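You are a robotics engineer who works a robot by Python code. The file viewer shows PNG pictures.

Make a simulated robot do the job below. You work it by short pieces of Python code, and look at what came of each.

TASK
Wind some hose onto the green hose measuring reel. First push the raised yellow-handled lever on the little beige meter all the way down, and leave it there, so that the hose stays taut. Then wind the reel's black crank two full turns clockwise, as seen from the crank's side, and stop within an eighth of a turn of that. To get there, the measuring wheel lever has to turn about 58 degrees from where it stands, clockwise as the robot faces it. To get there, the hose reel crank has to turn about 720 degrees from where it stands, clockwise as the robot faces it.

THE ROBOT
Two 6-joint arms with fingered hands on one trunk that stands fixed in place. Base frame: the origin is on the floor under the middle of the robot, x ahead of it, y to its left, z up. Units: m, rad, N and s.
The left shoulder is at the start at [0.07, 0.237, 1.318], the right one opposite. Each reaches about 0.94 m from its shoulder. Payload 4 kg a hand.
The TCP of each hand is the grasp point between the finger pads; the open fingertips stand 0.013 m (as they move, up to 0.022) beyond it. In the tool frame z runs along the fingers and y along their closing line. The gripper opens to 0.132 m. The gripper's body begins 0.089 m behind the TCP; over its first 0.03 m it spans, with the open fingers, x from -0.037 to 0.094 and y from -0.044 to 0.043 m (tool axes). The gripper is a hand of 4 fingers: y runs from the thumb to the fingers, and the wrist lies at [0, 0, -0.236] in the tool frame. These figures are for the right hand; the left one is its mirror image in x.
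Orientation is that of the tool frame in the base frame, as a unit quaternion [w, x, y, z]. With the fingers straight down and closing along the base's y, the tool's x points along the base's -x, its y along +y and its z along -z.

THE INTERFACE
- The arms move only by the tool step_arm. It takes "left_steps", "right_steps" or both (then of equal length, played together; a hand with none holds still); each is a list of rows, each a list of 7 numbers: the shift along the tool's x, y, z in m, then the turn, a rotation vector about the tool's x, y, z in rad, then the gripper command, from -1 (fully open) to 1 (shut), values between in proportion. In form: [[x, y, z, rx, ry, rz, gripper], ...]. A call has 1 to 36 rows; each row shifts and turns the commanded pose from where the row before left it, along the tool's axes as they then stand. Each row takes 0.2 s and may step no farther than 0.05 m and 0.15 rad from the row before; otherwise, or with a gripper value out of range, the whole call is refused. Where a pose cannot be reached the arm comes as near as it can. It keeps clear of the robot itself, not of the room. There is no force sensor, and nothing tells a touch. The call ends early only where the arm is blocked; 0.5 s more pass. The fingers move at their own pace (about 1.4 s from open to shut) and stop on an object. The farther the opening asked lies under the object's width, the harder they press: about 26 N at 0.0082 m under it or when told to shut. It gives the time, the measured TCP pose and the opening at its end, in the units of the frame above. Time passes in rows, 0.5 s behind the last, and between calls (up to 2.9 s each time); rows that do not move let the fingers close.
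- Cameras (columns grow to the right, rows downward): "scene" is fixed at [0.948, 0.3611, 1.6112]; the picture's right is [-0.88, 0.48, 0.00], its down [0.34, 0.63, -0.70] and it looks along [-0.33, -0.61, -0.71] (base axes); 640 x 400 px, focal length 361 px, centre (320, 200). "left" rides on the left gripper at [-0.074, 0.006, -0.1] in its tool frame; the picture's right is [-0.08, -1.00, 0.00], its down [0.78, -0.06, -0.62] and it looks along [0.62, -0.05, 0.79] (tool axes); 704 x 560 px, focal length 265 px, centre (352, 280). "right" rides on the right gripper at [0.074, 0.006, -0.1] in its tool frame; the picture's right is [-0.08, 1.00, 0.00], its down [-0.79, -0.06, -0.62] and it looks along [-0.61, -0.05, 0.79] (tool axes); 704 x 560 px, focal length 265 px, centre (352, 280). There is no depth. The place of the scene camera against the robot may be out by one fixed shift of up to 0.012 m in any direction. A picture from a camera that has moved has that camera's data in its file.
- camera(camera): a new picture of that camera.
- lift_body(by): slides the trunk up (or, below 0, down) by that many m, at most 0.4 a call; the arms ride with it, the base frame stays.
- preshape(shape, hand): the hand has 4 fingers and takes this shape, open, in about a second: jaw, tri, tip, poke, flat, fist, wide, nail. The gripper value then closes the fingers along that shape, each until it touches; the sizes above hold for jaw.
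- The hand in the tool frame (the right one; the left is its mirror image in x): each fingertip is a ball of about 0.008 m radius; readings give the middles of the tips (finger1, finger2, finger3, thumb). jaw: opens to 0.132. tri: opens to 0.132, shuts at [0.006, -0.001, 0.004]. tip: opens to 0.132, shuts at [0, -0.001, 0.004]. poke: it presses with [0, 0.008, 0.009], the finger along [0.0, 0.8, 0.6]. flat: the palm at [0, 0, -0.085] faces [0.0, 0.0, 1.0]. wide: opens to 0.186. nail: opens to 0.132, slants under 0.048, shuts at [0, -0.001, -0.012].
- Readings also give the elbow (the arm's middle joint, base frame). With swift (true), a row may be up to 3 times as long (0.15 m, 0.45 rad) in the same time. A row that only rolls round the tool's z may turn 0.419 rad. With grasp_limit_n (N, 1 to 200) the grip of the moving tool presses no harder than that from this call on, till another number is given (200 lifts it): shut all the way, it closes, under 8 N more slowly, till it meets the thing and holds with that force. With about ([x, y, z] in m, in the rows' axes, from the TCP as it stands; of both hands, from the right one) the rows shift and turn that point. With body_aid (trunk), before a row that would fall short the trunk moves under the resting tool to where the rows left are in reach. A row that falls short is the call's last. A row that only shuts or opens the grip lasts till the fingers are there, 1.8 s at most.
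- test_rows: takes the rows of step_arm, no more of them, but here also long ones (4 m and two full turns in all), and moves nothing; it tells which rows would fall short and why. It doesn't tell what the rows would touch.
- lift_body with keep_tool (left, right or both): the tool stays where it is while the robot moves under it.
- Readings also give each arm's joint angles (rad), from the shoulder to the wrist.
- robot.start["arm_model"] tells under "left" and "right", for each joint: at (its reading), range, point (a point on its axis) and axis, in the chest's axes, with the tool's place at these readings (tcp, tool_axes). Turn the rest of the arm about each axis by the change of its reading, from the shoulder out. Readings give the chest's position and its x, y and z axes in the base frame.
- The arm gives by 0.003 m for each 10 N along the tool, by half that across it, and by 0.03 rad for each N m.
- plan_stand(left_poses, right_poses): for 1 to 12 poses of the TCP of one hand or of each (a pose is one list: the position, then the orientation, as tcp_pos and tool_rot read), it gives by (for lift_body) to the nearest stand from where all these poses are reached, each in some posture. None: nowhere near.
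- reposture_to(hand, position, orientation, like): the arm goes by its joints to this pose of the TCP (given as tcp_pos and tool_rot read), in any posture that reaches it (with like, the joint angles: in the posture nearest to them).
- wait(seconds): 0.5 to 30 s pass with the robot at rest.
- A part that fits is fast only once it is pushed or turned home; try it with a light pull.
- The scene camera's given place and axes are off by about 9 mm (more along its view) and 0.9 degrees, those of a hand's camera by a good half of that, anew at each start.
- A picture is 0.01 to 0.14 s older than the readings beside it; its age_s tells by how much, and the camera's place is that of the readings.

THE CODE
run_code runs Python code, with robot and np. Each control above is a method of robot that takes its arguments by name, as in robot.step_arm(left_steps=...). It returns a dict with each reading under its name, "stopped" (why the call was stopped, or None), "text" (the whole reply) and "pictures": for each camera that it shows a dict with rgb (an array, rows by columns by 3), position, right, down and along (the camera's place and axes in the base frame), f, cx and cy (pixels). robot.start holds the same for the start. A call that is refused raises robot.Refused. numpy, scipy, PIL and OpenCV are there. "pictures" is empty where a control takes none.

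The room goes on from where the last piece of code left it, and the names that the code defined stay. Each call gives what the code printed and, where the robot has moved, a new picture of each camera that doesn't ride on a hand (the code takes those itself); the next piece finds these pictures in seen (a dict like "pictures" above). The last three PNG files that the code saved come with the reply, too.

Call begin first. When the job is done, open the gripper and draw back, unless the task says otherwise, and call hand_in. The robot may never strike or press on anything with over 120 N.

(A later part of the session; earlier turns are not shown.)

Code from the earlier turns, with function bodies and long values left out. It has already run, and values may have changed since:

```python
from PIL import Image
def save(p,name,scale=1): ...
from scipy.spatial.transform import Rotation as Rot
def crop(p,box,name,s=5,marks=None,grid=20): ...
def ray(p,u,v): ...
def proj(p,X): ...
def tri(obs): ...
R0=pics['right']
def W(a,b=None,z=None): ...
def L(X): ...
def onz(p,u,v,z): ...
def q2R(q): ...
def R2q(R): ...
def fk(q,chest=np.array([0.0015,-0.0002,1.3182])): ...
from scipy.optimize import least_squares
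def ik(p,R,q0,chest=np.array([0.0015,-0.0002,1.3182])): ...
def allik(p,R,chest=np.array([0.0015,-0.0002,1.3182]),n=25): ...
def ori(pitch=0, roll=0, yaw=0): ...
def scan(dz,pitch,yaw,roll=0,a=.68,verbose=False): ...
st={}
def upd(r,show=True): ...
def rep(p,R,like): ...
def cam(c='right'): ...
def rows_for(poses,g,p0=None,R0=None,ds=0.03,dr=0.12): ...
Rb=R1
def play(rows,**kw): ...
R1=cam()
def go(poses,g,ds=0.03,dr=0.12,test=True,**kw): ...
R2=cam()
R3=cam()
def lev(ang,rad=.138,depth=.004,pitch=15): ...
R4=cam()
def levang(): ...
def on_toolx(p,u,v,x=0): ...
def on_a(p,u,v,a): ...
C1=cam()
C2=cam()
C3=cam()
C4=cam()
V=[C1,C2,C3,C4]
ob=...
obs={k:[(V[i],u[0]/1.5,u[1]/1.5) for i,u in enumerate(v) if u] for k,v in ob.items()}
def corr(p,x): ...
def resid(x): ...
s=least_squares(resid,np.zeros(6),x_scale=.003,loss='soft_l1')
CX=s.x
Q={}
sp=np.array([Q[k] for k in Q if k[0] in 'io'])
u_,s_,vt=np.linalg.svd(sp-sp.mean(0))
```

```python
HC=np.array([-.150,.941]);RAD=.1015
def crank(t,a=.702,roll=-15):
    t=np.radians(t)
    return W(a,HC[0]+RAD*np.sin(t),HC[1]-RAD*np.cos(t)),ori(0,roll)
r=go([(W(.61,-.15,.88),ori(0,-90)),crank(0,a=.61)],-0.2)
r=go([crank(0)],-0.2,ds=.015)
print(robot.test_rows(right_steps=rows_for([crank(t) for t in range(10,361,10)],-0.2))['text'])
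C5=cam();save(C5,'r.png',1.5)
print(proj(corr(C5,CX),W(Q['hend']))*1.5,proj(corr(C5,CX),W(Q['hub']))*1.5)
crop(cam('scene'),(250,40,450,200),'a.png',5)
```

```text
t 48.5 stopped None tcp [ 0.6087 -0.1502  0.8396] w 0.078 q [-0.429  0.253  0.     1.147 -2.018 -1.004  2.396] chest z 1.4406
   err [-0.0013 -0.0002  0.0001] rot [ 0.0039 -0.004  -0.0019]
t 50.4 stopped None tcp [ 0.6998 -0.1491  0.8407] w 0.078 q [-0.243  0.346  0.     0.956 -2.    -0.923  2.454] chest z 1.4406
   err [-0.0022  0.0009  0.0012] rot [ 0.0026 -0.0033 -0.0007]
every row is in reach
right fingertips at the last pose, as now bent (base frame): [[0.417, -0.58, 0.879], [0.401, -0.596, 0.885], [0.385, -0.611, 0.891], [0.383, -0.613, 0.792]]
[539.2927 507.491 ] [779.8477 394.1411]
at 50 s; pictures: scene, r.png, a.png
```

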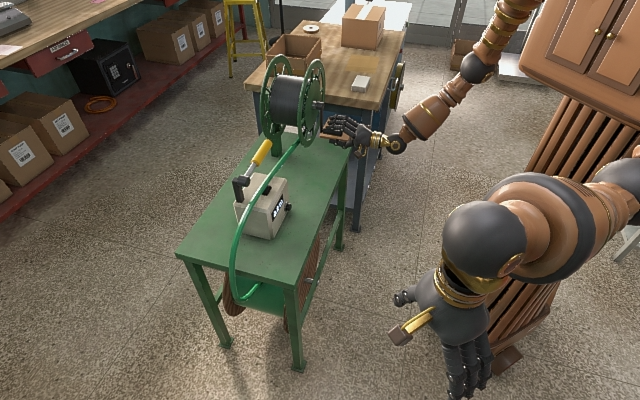

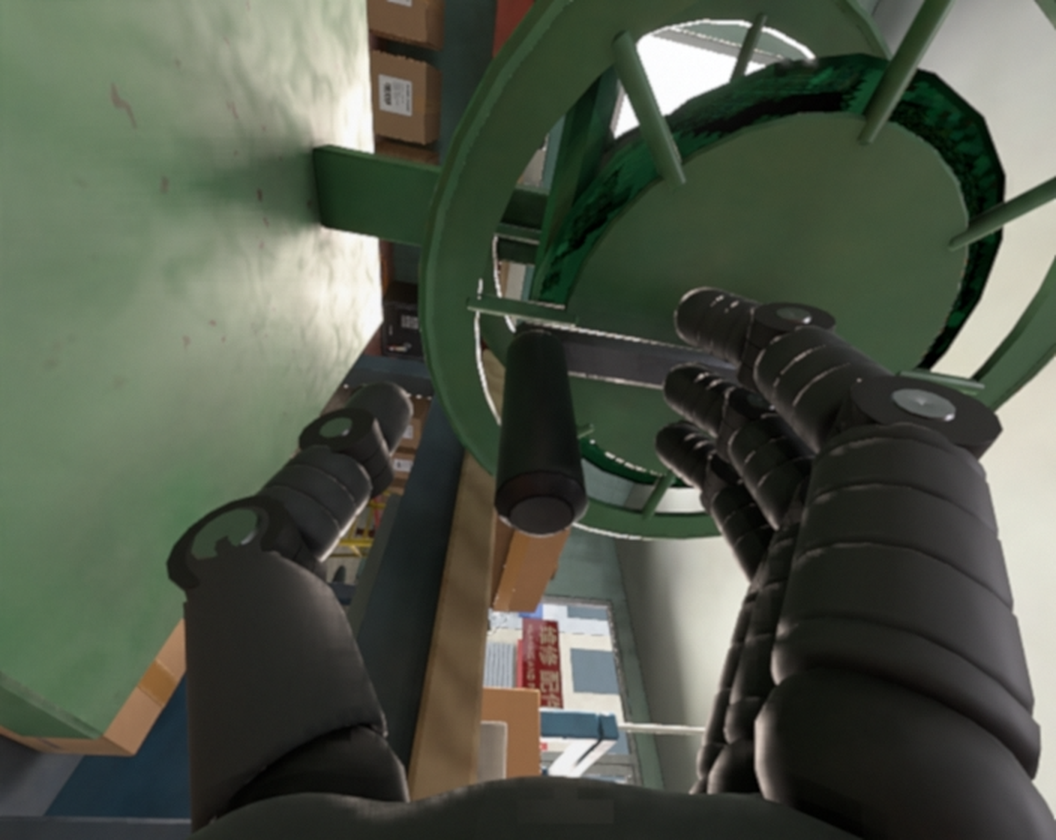

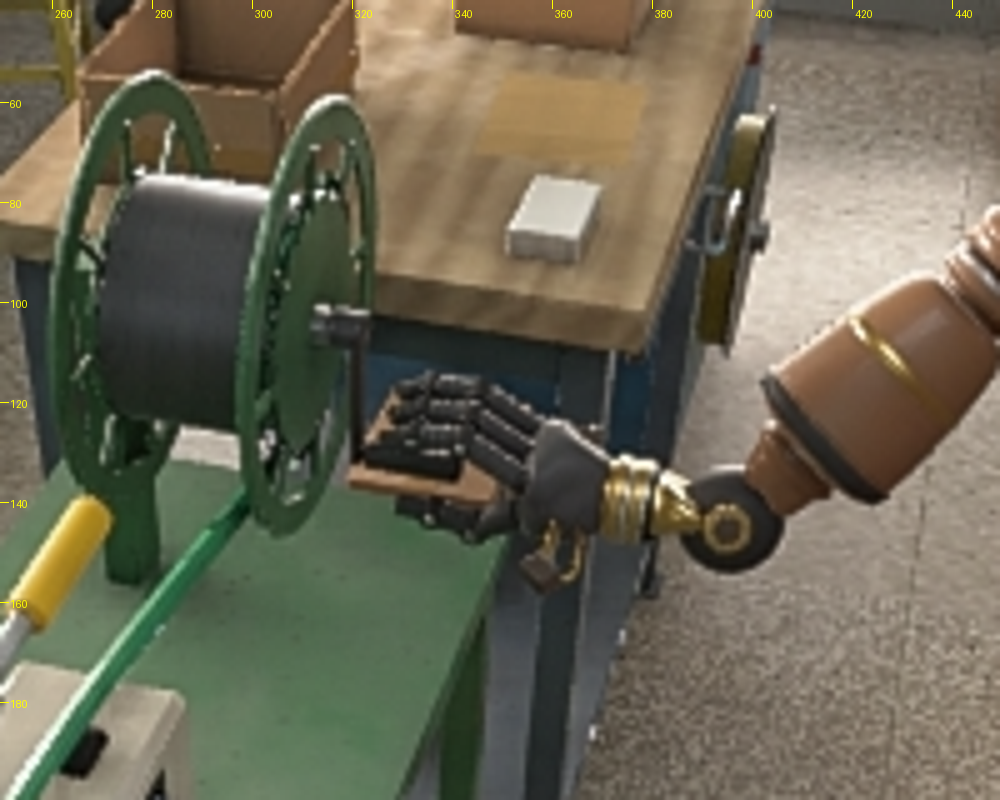

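```python
r=play([[0,0,0,0,0,0,1]],grasp_limit_n=18)
print(r['right_fingertips'])
C6=cam();save(C6,'r0.png',1)
r=go([crank(t) for t in np.arange(5,46,5)],1)
print(r['right_fingertips'])
C7=cam();save(C7,'r.png',1)
crop(cam('scene'),(220,40,420,240),'a.png',4)
```

```text
t 53.5 stopped None tcp [ 0.6994 -0.1491  0.8403] w 0.0111 q [-0.244  0.346  0.     0.956 -2.    -0.923  2.454] chest z 1.4406
   err [-0.0026  0.0009  0.0008] rot [ 0.0026 -0.0033 -0.0007]
[[0.0236, 0.0074, 0.0054], [0.0005, 0.0189, 0.0058], [-0.0225, 0.0068, 0.0052], [0.0003, -0.0193, 0.0037]]
t 55.7 stopped None tcp [ 0.6995 -0.0742  0.8674] w 0.0101 q [-0.232  0.276  0.     1.145 -1.904 -0.871  2.213] chest z 1.4407
   err [-0.0025  0.0041 -0.0018] rot [0.0115 0.0041 0.0016]
[[0.0229, -0.0002, 0.0009], [-0.0004, 0.0141, 0.0036], [-0.0229, -0.0015, 0.0012], [0.0004, -0.0174, 0.0029]]
at 56 s; pictures: scene, r0.png, r.png, a.png
```

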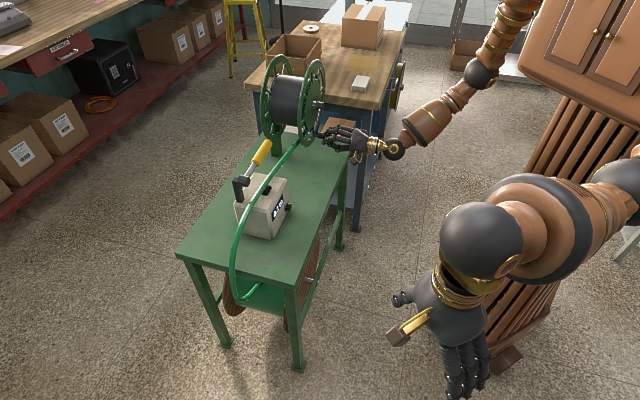

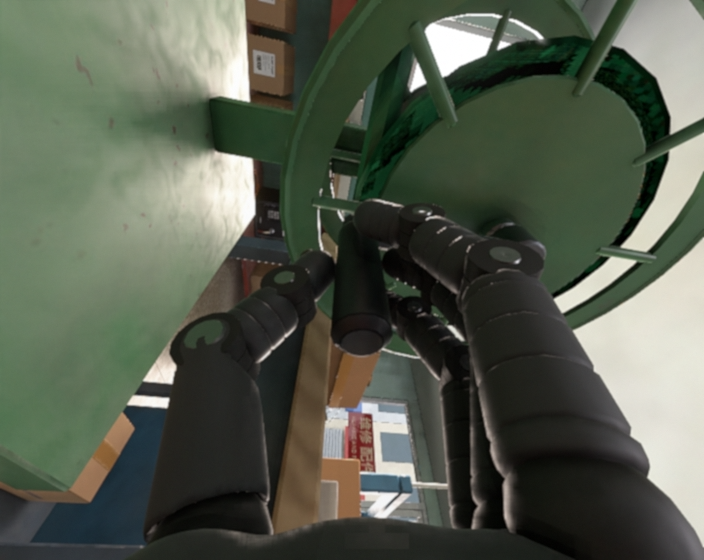

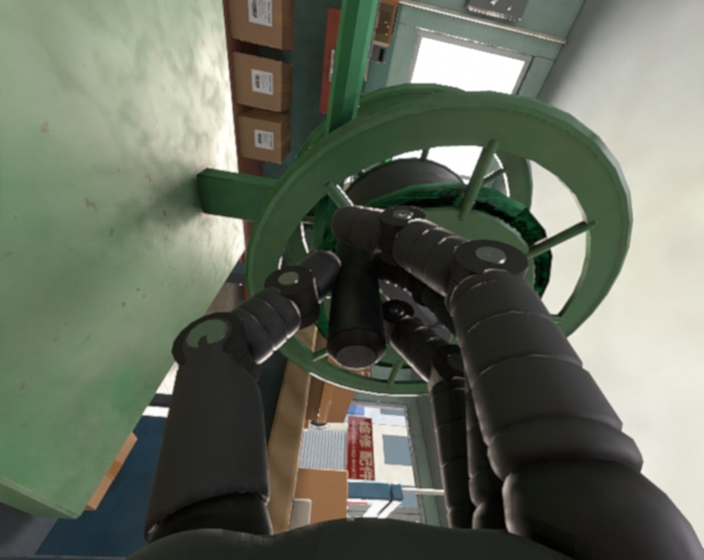

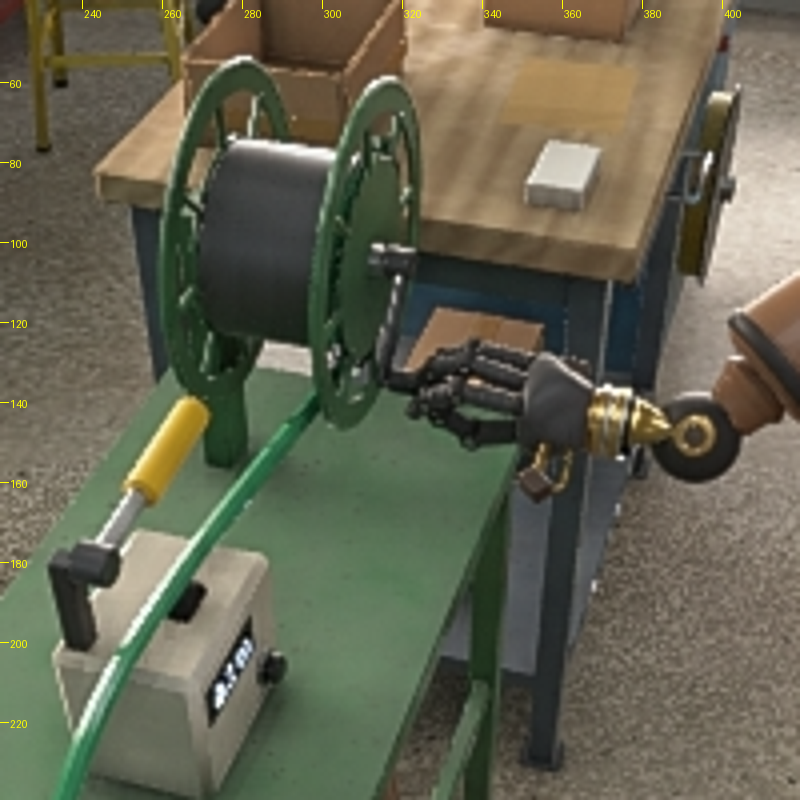

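```python
def hoff(p,u,v):
    X=on_a(corr(p,CX),u,v,.6655);return X,st['R'].T@(W(X)-st['p'])
X,o=hoff(C7,354,356);print(X,o,np.degrees(np.arctan2(X[1]-HC[0],HC[1]-X[2])),np.hypot(X[1]-HC[0],HC[1]-X[2]))
OFF=np.array([-.004,-.001,0])
def ck(t):
    p,R=crank(t);return p-R@OFF,R
def report():
    h=L(st['p']+st['R']@OFF);print('   handle ang',np.degrees(np.arctan2(h[1]-HC[0],HC[1]-h[2]))%360,'rad',np.hypot(h[1]-HC[0],HC[1]-h[2]),st['r']['right_fingertips'])
r=go([ck(t) for t in np.arange(50,91,5)],1);report()
C8=cam();save(C8,'r0.png',1)
r=go([ck(t) for t in np.arange(95,136,5)],1);report()
C9=cam();save(C9,'r.png',1)
crop(cam('scene'),(220,40,420,240),'a.png',4)
```

```text
[ 0.6655 -0.0846  0.8652] [-0.0095 -0.0048 -0.034 ] 40.78875617712335 0.1000565776344265
t 57.8 stopped None tcp [ 0.7011 -0.0438  0.9411] w 0.0096 q [-0.311  0.295  0.     1.473 -1.665 -0.84   1.876] chest z 1.4391
   err [-0.0009  0.0006  0.0002] rot [ 0.0059 -0.0031 -0.0012]
   handle ang 90.08132544668602 rad 0.10210733556913033 [[0.0229, -0.0002, 0.0009], [-0.0002, 0.0183, 0.0048], [-0.0232, -0.0037, 0.0004], [0.0, -0.0126, 0.0018]]
t 60.0 stopped None tcp [ 0.7001 -0.0753  1.0105] w 0.0089 q [-0.461  0.457  0.     1.756 -1.384 -0.904  1.696] chest z 1.439
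   err [-0.0019 -0.0012 -0.0022] rot [0.0118 0.0011 0.0033]
   handle ang 134.57075863174543 rad 0.09906183420288897 [[0.0229, -0.0002, 0.0009], [0.0001, 0.0156, 0.0052], [-0.0227, -0.0062, -0.001], [0.0, -0.0126, 0.0018]]
at 60 s; pictures: scene, r0.png, r.png, a.png
```

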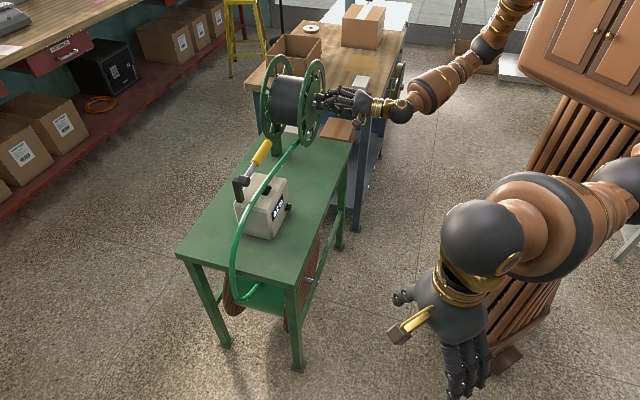

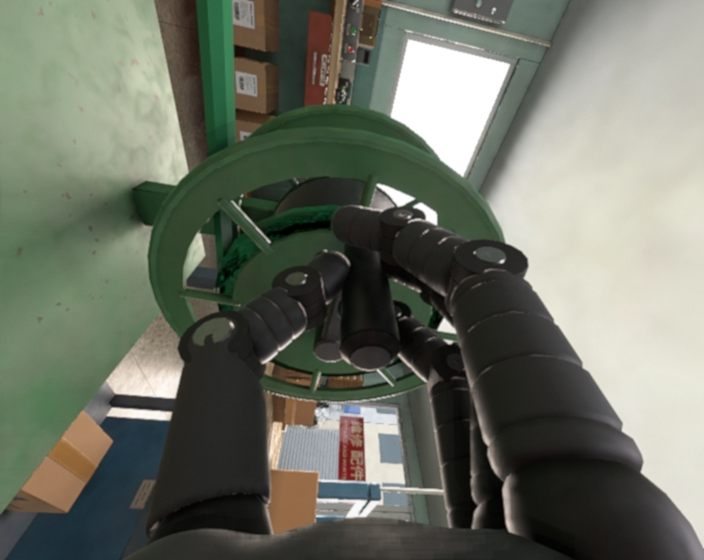

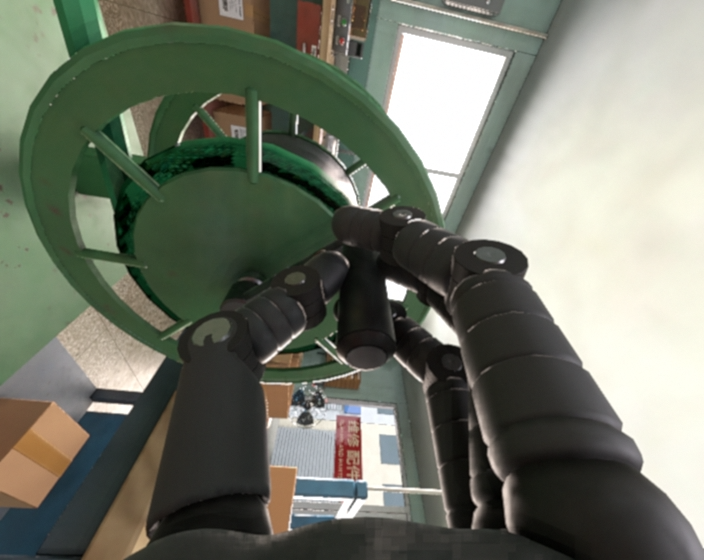

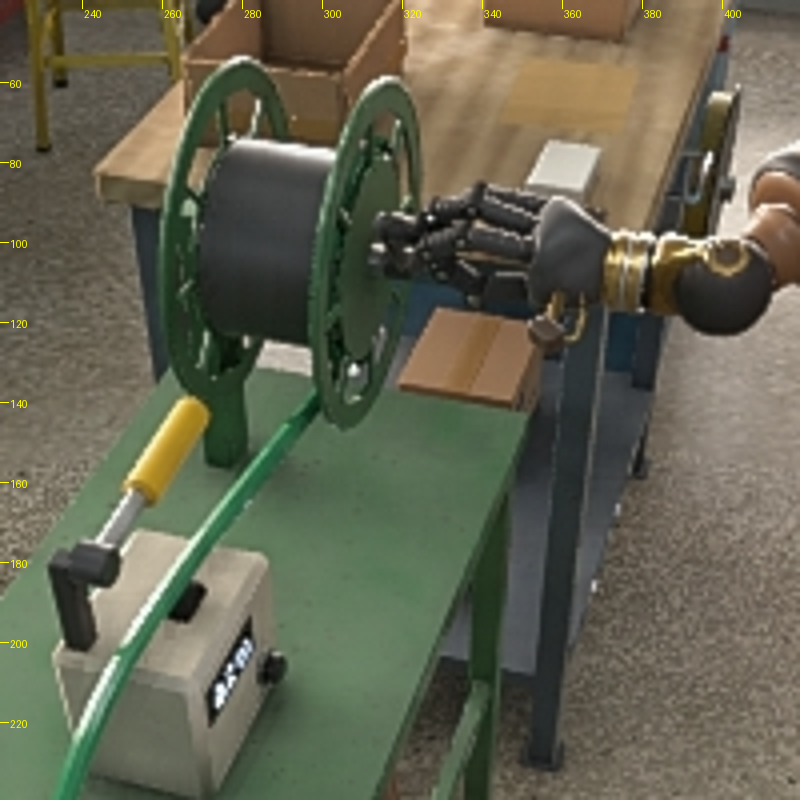

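```python
X,o=hoff(C9,367,357);print(X,o,np.degrees(np.arctan2(X[1]-HC[0],HC[1]-X[2])),np.hypot(X[1]-HC[0],HC[1]-X[2]))
OFF=np.array([-.007,.001,0])
ims=[]
for t0 in (135,180,225):
    r=go([ck(t) for t in np.arange(t0+5,t0+46,5)],1);report()
    c=cam();ims.append(c)
    if np.linalg.norm(st['p']-st['cp'])>.007: break
Image.fromarray(np.hstack([np.array(c['rgb'])[130:430,220:520] for c in ims]).astype(np.uint8)).resize((450*len(ims),450),Image.LANCZOS).save('r.png')
crop(cam('scene'),(220,40,420,240),'a.png',4)
```

```text
[ 0.6655 -0.085   1.0141] [-0.0101  0.0011 -0.0346] 138.36099635591657 0.09786861090923929
t 62.2 stopped None tcp [ 0.701  -0.1409  1.0386] w 0.0103 q [-0.651  0.709  0.     1.855 -1.23  -1.049  1.806] chest z 1.4405
   err [-0.001   0.0026 -0.0011] rot [ 0.0017  0.0013 -0.0044]
   handle ang 178.5352702159751 rad 0.10039959024458311 [[0.0229, -0.0002, 0.0009], [-0.0009, 0.0152, 0.0029], [-0.0232, -0.0009, 0.0023], [0.0001, -0.0157, 0.0028]]
t 64.4 stopped None tcp [ 0.7001 -0.2101  1.0139] w 0.0094 q [-0.759  0.794  0.     1.726 -1.3   -1.075  2.068] chest z 1.4394
   err [-0.0019  0.0052  0.0039] rot [-0.0018 -0.0103  0.0016]
   handle ang 221.33599941644047 rad 0.10080501094788663 [[0.0229, -0.0002, 0.0009], [-0.0002, 0.0185, 0.0054], [-0.0232, -0.0009, 0.0023], [0.0002, -0.0141, 0.0029]]
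t 66.6 stopped None tcp [ 0.6999 -0.2452  0.941 ] w 0.0044 q [-0.632  0.642  0.     1.419 -1.569 -0.962  2.295] chest z 1.4402
   err [-0.0021 -0.0002  0.0028] rot [-0.0038 -0.0041 -0.0032]
   handle ang 268.42201776269513 rad 0.1017553141643964 [[0.0223, -0.0027, 0.0009], [-0.0004, 0.0213, 0.0055], [-0.0234, -0.004, 0.0011], [0.0005, -0.01, 0.0018]]
at 67 s; pictures: scene, r.png, a.png
```

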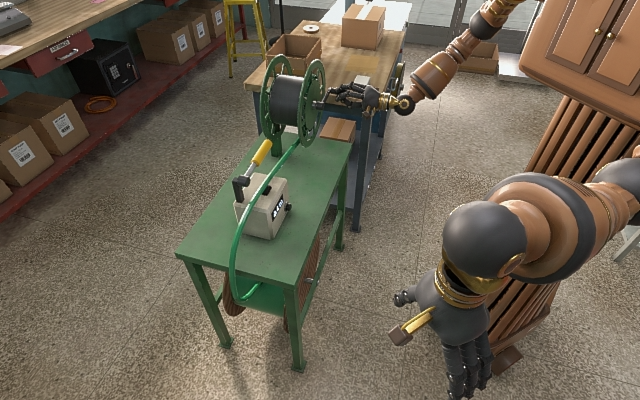

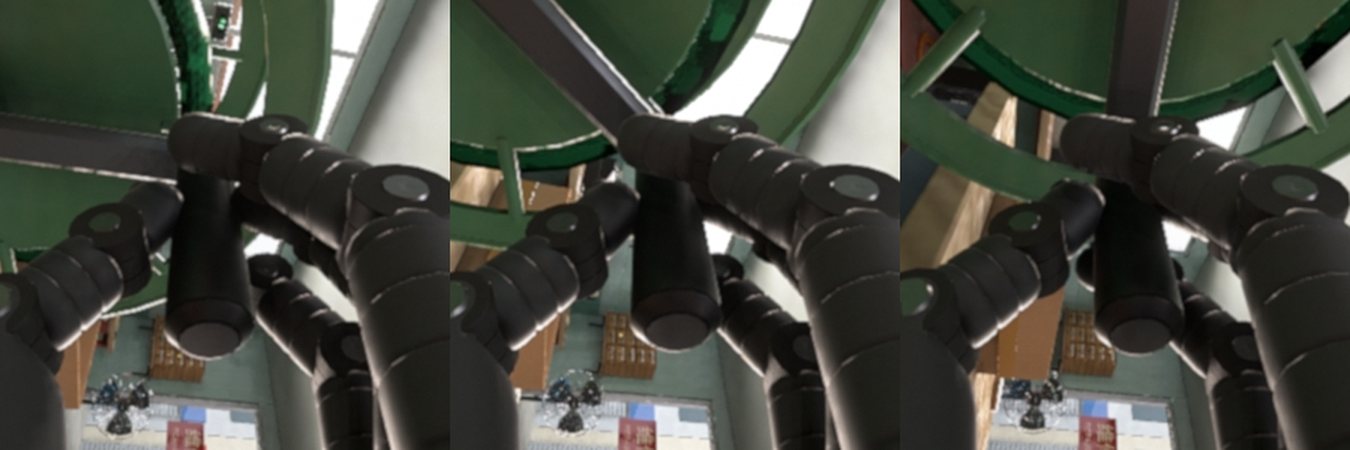

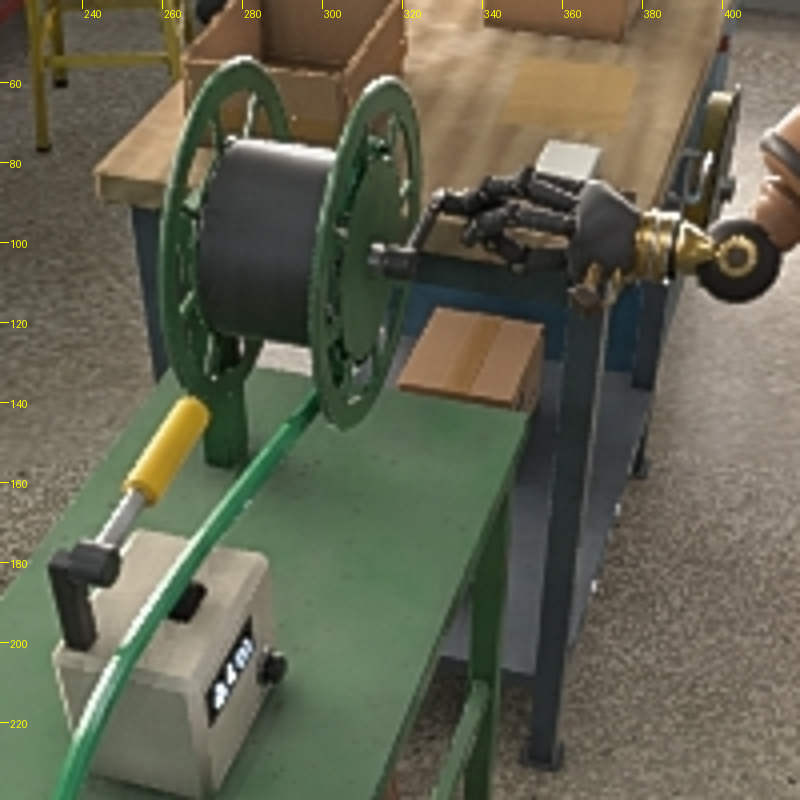

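```python
def wind(ts):
    ims=[]
    for t0,t1 in ts:
        r=go([ck(t) for t in np.arange(t0+5,t1+1,5)],1);print(t1,end='');report()
        c=cam();ims.append(c)
        if r['stopped'] or np.linalg.norm(st['p']-st['cp'])>.009: print('HALT at',t1);break
    Image.fromarray(np.hstack([np.array(c['rgb'])[130:430,220:520] for c in ims]).astype(np.uint8)).resize((400*len(ims),400),Image.LANCZOS).save('r.png')
    crop(cam('scene'),(220,40,420,240),'a.png',4)
    return ims
OFF=np.array([-.007,.003,0])
ims=wind([(270,315),(315,360),(360,405),(405,450)])
```

```text
t 68.7 stopped None tcp [ 0.7002 -0.2174  0.8648] w 0.0037 q [-0.394  0.463  0.     1.077 -1.885 -0.92   2.477] chest z 1.4394
   err [-0.0018 -0.0016  0.0003] rot [-0.0027 -0.0015 -0.0035]
315   handle ang 314.263130989062 rad 0.10240549573680159 [[0.0223, -0.0027, 0.0009], [0.0006, 0.0189, 0.0052], [-0.023, -0.0061, -0.0001], [-0.0005, -0.0104, 0.0033]]
t 71.0 stopped None tcp [ 0.6993 -0.1459  0.8356] w 0.0037 q [-0.23   0.337  0.     0.937 -2.014 -0.923  2.459] chest z 1.4393
   err [-0.0027 -0.0019  0.0008] rot [ 0.0023 -0.0003 -0.0024]
360   handle ang 358.89477000268556 rad 0.1007232122506695 [[0.0223, -0.0027, 0.0009], [0.0001, 0.0179, 0.0049], [-0.0227, -0.0062, 0.0], [0.0006, -0.0125, 0.003]]
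t 73.3 stopped None tcp [ 0.7003 -0.0734  0.8642] w 0.004 q [-0.216  0.269  0.     1.119 -1.922 -0.876  2.217] chest z 1.4392
   err [-0.0017 -0.0012 -0.0003] rot [ 0.0023 -0.0003 -0.0024]
405   handle ang 44.39854710373507 rad 0.10091734067711725 [[0.0223, -0.0027, 0.0009], [-0.0003, 0.0165, 0.0041], [-0.0224, -0.0063, 0.0008], [0.0006, -0.0125, 0.003]]
t 75.5 stopped None tcp [ 0.7    -0.0441  0.9363] w 0.0042 q [-0.305  0.286  0.     1.454 -1.682 -0.836  1.888] chest z 1.4392
   err [-0.002  -0.0015  0.    ] rot [ 0.0023 -0.0003 -0.0024]
450   handle ang 89.99743576050791 rad 0.09995126682341134 [[0.0223, -0.0027, 0.0009], [-0.0003, 0.0165, 0.0041], [-0.0228, -0.0053, 0.0006], [-0.0009, -0.0133, 0.004]]
at 76 s; pictures: scene, r.png, a.png
```

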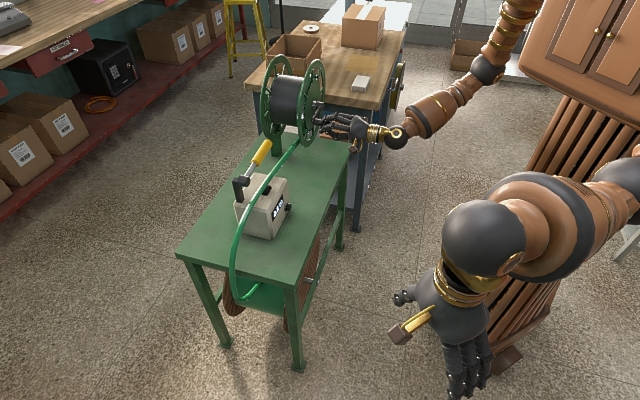

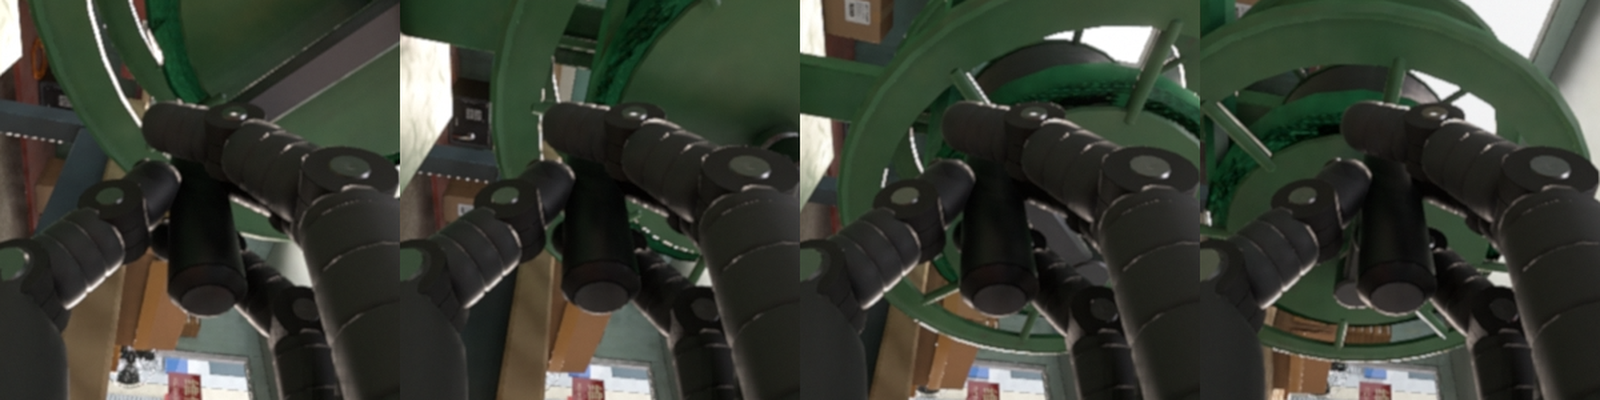

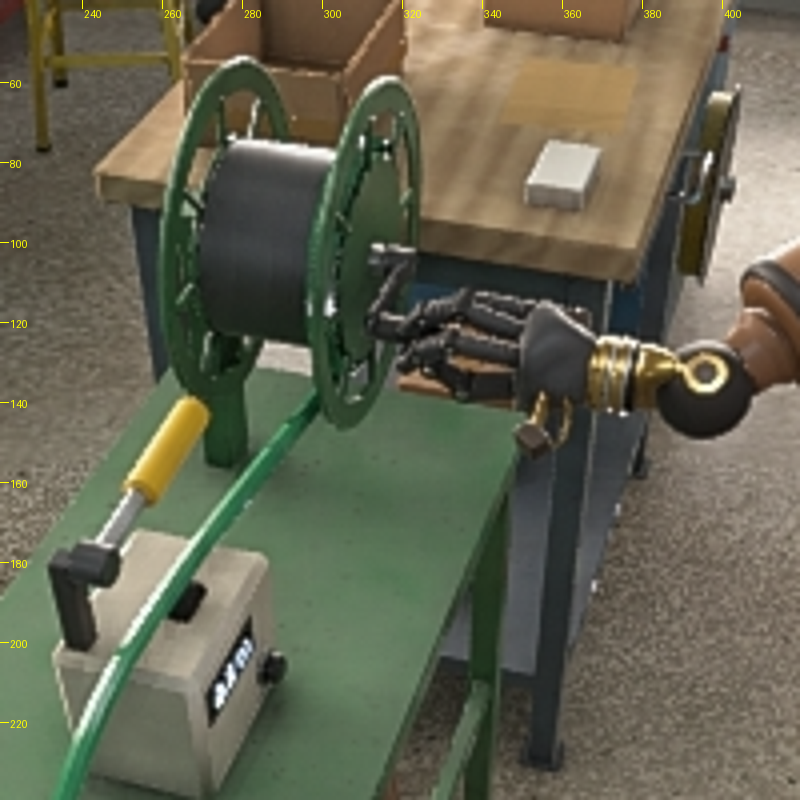

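```python
OFF=np.array([-.0075,.002,0])
ims=wind([(450,520),(520,585),(585,650),(650,720)])
```

```text
t 78.8 stopped None tcp [ 0.7011 -0.1091  1.0312] w 0.005 q [-0.559  0.59   0.     1.831 -1.285 -0.979  1.719] chest z 1.4396
   err [-0.0009 -0.0005 -0.0013] rot [ 0.0023 -0.0003 -0.0024]
520   handle ang 160.0411243917722 rad 0.10006755193068641 [[0.0223, -0.0027, 0.0009], [0.0002, 0.0155, 0.004], [-0.0232, -0.0044, 0.0011], [-0.0003, -0.015, 0.0041]]
t 81.9 stopped None tcp [ 0.7012 -0.2088  1.0108] w 0.0046 q [-0.759  0.794  0.     1.719 -1.306 -1.068  2.077] chest z 1.4395
   err [-0.0008  0.0062  0.0019] rot [ 0.001  -0.0067  0.003 ]
585   handle ang 221.65876652261002 rad 0.09860083095414304 [[0.0223, -0.0027, 0.0009], [-0.0002, 0.018, 0.0053], [-0.0227, -0.0016, 0.0031], [0.0002, -0.0141, 0.0035]]
t 85.0 stopped None tcp [ 0.701  -0.2409  0.9055] w 0.0015 q [-0.529  0.56   0.     1.258 -1.728 -0.929  2.4  ] chest z 1.4392
   err [-0.001  -0.0023  0.0031] rot [ 0.0022 -0.0074  0.0018]
650   handle ang 287.9546859342599 rad 0.10264542383469905 [[0.0233, -0.0047, 0.0007], [0.0002, 0.0195, 0.0065], [-0.023, -0.0068, 0.0003], [0.0004, -0.0093, 0.0029]]
t 88.2 stopped None tcp [ 0.7006 -0.1455  0.836 ] w 0.0009 q [-0.232  0.339  0.     0.941 -2.016 -0.923  2.463] chest z 1.4393
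   err [-0.0014 -0.0022  0.0004] rot [ 0.0019 -0.0009  0.0035]
720   handle ang 358.7217764518345 rad 0.10116501564276377 [[0.0233, -0.0047, 0.0007], [0.0003, 0.0173, 0.0055], [-0.0223, -0.0059, 0.0013], [-0.0003, -0.0127, 0.0039]]
at 88 s; pictures: scene, r.png, a.png
```

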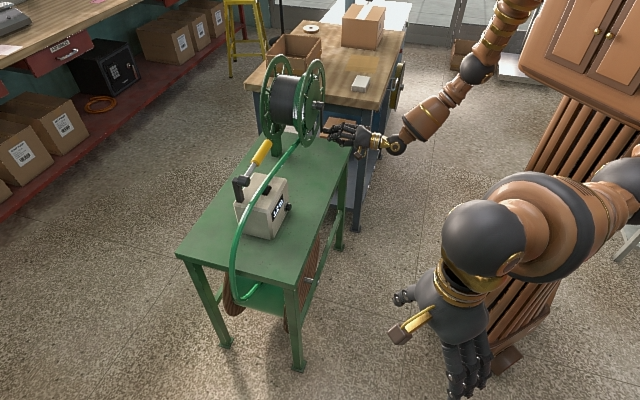

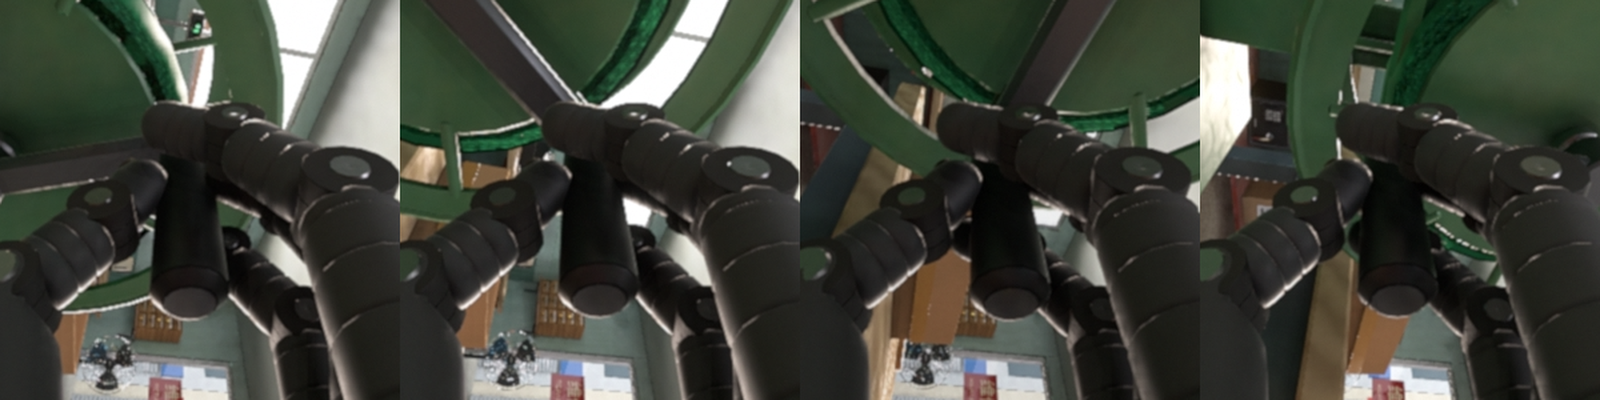

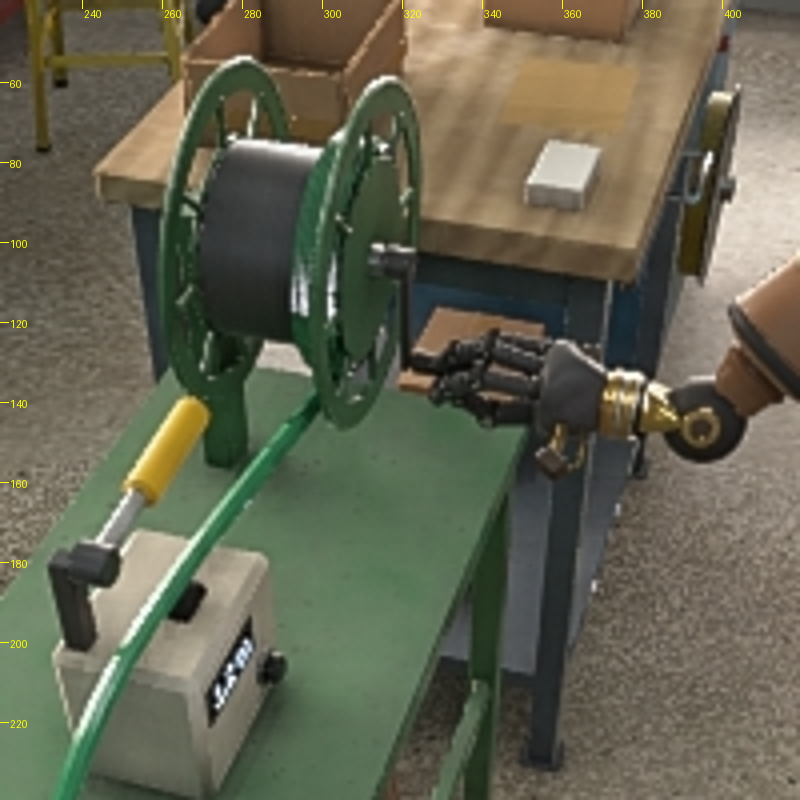

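```python
r=go([ck(722)],1)
r=play([[0,0,0,0,0,0,-0.2]])
p,R=ck(722)
r=go([(p-W(.095,0,0),R)],-0.2,ds=.015)
r=go([(W(.61,-.154,.836),ori(0,0))],-1)
D2=cam();save(D2,'r.png',1.5)
for k in ('hend','hub'): print(k,'start position would show at',proj(corr(D2,CX),W(Q[k]))*1.5)
crop(cam('scene'),(220,40,420,240),'a.png',4)
```

```text
t 88.8 stopped None tcp [ 0.6996 -0.141   0.8356] w 0.0009 q [-0.223  0.332  0.     0.935 -2.018 -0.925  2.454] chest z 1.4394
   err [-0.0024 -0.0013 -0.0001] rot [ 0.0018 -0.0012  0.0009]
t 90.5 stopped None tcp [ 0.7    -0.1402  0.8358] w 0.0788 q [-0.216  0.328  0.     0.927 -2.023 -0.927  2.457] chest z 1.4394
   err [-0.002  -0.0005  0.0001] rot [ 0.0018 -0.0012  0.0009]
t 92.5 stopped None tcp [ 0.6044 -0.1389  0.8351] w 0.0793 q [-0.415  0.232  0.     1.136 -2.037 -1.005  2.386] chest z 1.4394
   err [-0.0026  0.0008 -0.0006] rot [-0.0012 -0.0015  0.0004]
t 93.5 stopped None tcp [ 0.6071 -0.1529  0.8355] w 0.1318 q [-0.428  0.255  0.     1.129 -2.028 -1.005  2.672] chest z 1.4394
   err [-0.0029  0.0011 -0.0005] rot [ 0.0026 -0.0011  0.0014]
hend start position would show at [546.9455 317.5764]
hub start position would show at [729.4121 246.9718]
at 93 s; pictures: scene, r.png, a.png
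```

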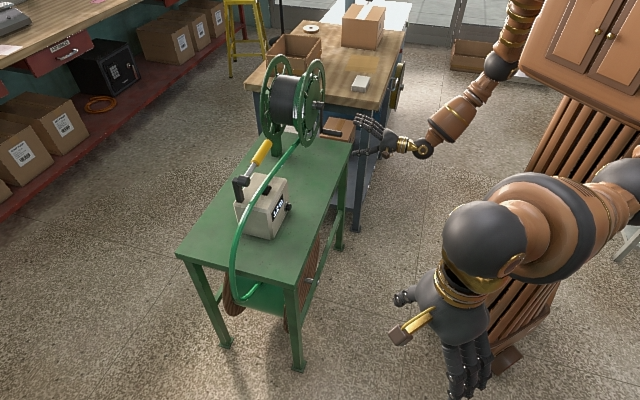

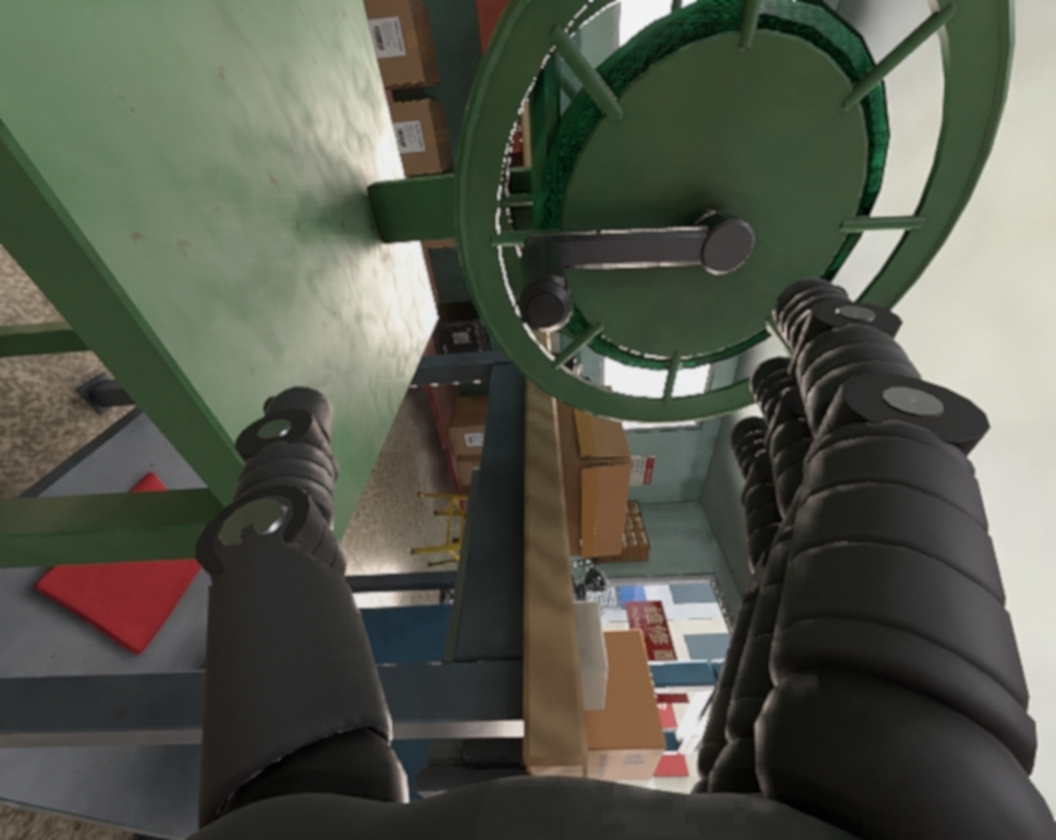

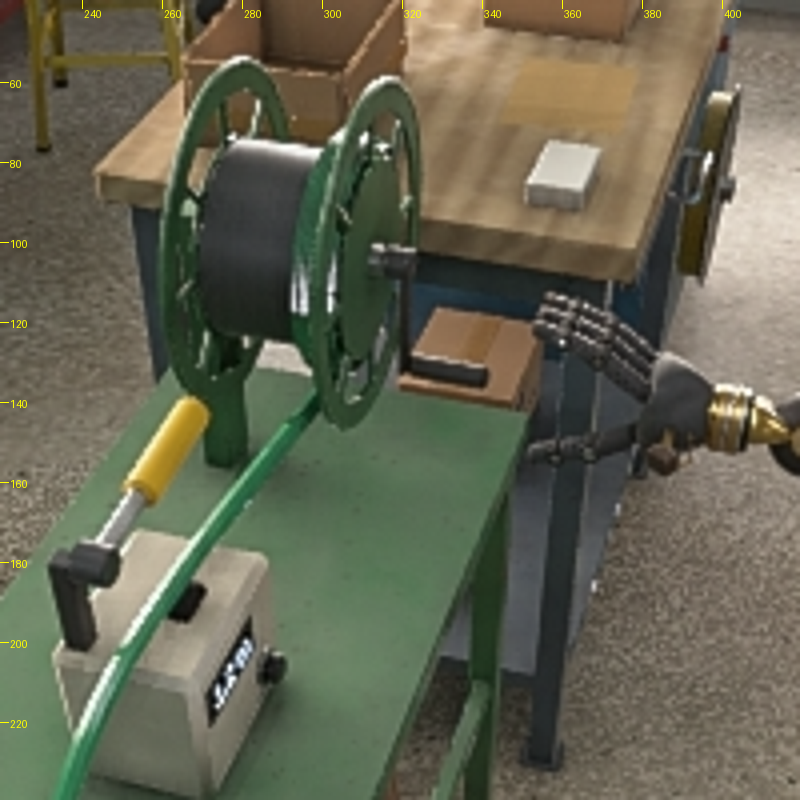

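```python
X=on_a(corr(D2,CX),546/1.5,309/1.5,.6655);print('crank beyond two turns (deg)',np.degrees(np.arctan2(X[1]-HC[0],HC[1]-X[2])))
r=go([(W(.60,-.06,.87),ori(0,0)),(W(.65,.08,.96),ori(8,-5)),(W(.72,.22,1.03),ori(20,-10))],-1)
D3=cam();save(D3,'r.png',1.5)
r=go([(W(.62,.10,1.02),ori(10,-10))],-1)
r=robot.wait(seconds=3);upd(r)
crop(cam('scene'),(200,40,420,260),'a.png',4)
```

```text
crank beyond two turns (deg) 1.9788799524360179
t 97.2 stopped None tcp [0.7169 0.2207 1.0291] w 0.1317 q [ 0.18  -0.108  0.     1.529 -1.105 -0.918  0.916] chest z 1.4394
   err [-0.0031  0.0007 -0.0009] rot [ 0.0028  0.0006 -0.0023]
t 98.9 stopped None tcp [0.6166 0.1006 1.0185] w 0.1317 q [-0.283 -0.124  0.     1.859 -1.435 -0.764  1.208] chest z 1.4404
   err [-0.0034  0.0006 -0.0015] rot [ 0.0009 -0.0037  0.0032]
t 101.9 stopped None tcp [0.6165 0.1005 1.0183] w 0.1317 q [-0.283 -0.126  0.     1.861 -1.436 -0.766  1.21 ] chest z 1.4404
   err [-0.0035  0.0005 -0.0017] rot [ 0.0009 -0.0037  0.0032]
at 102 s; pictures: scene, r.png, a.png
```

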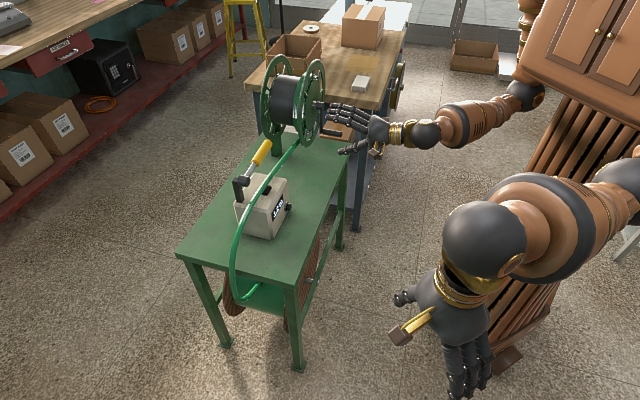

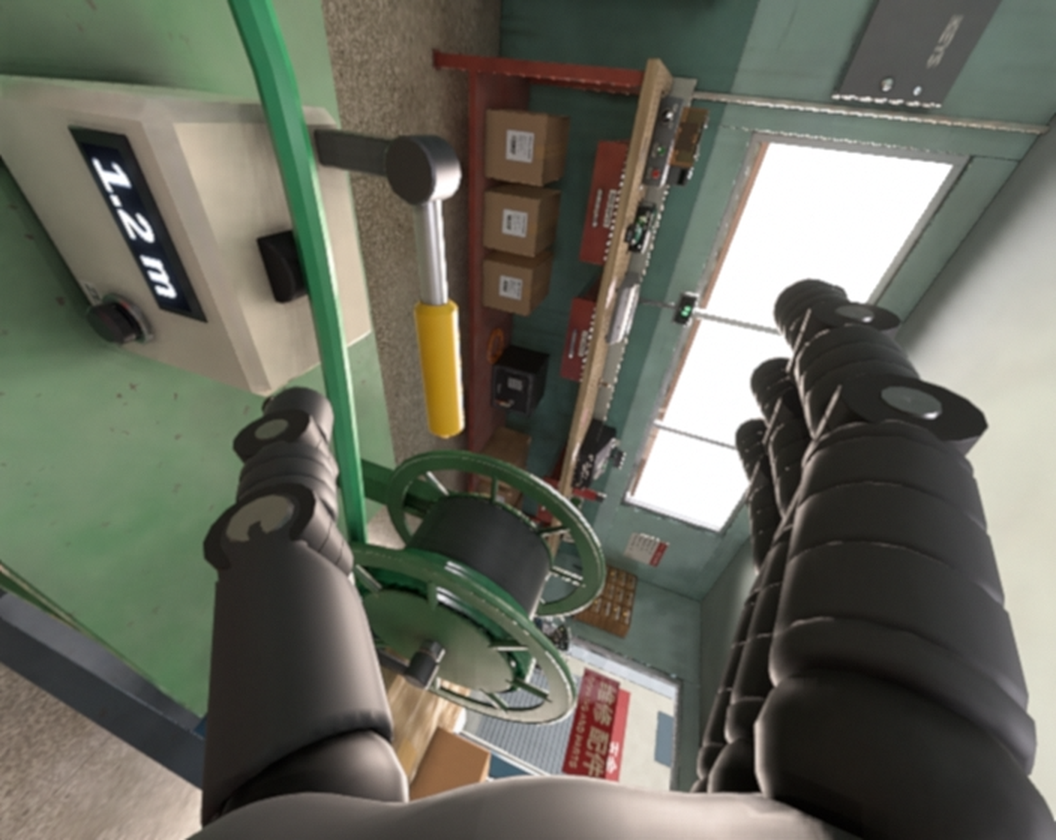

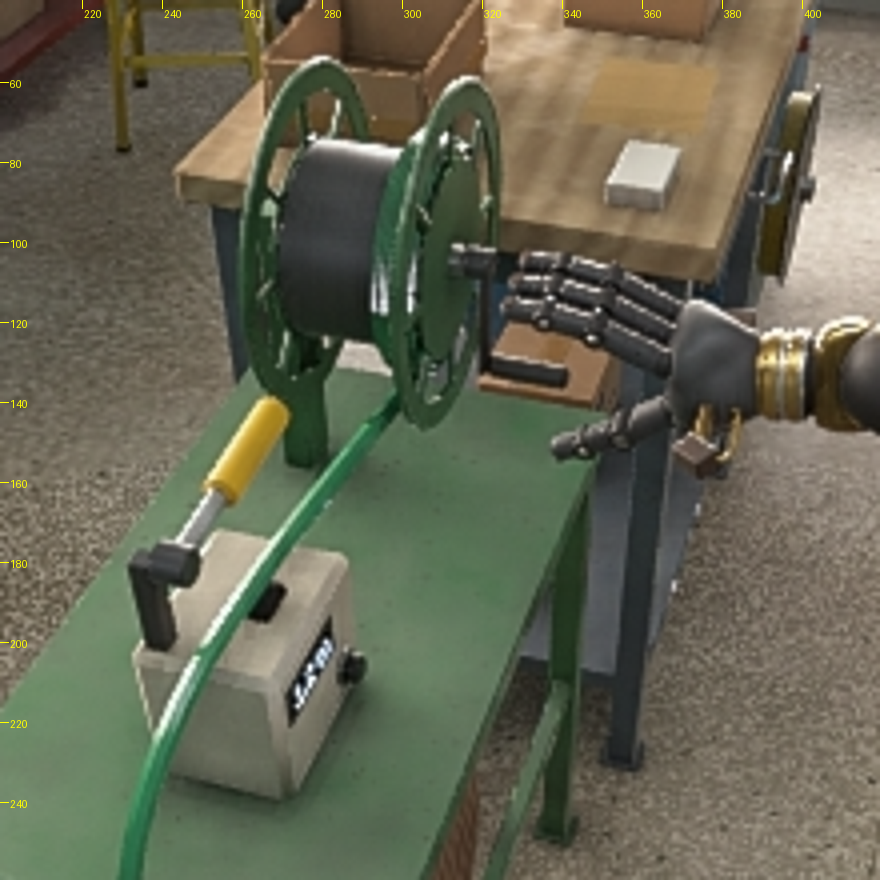

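Request:
hand_in()

```text
Handed in.
```

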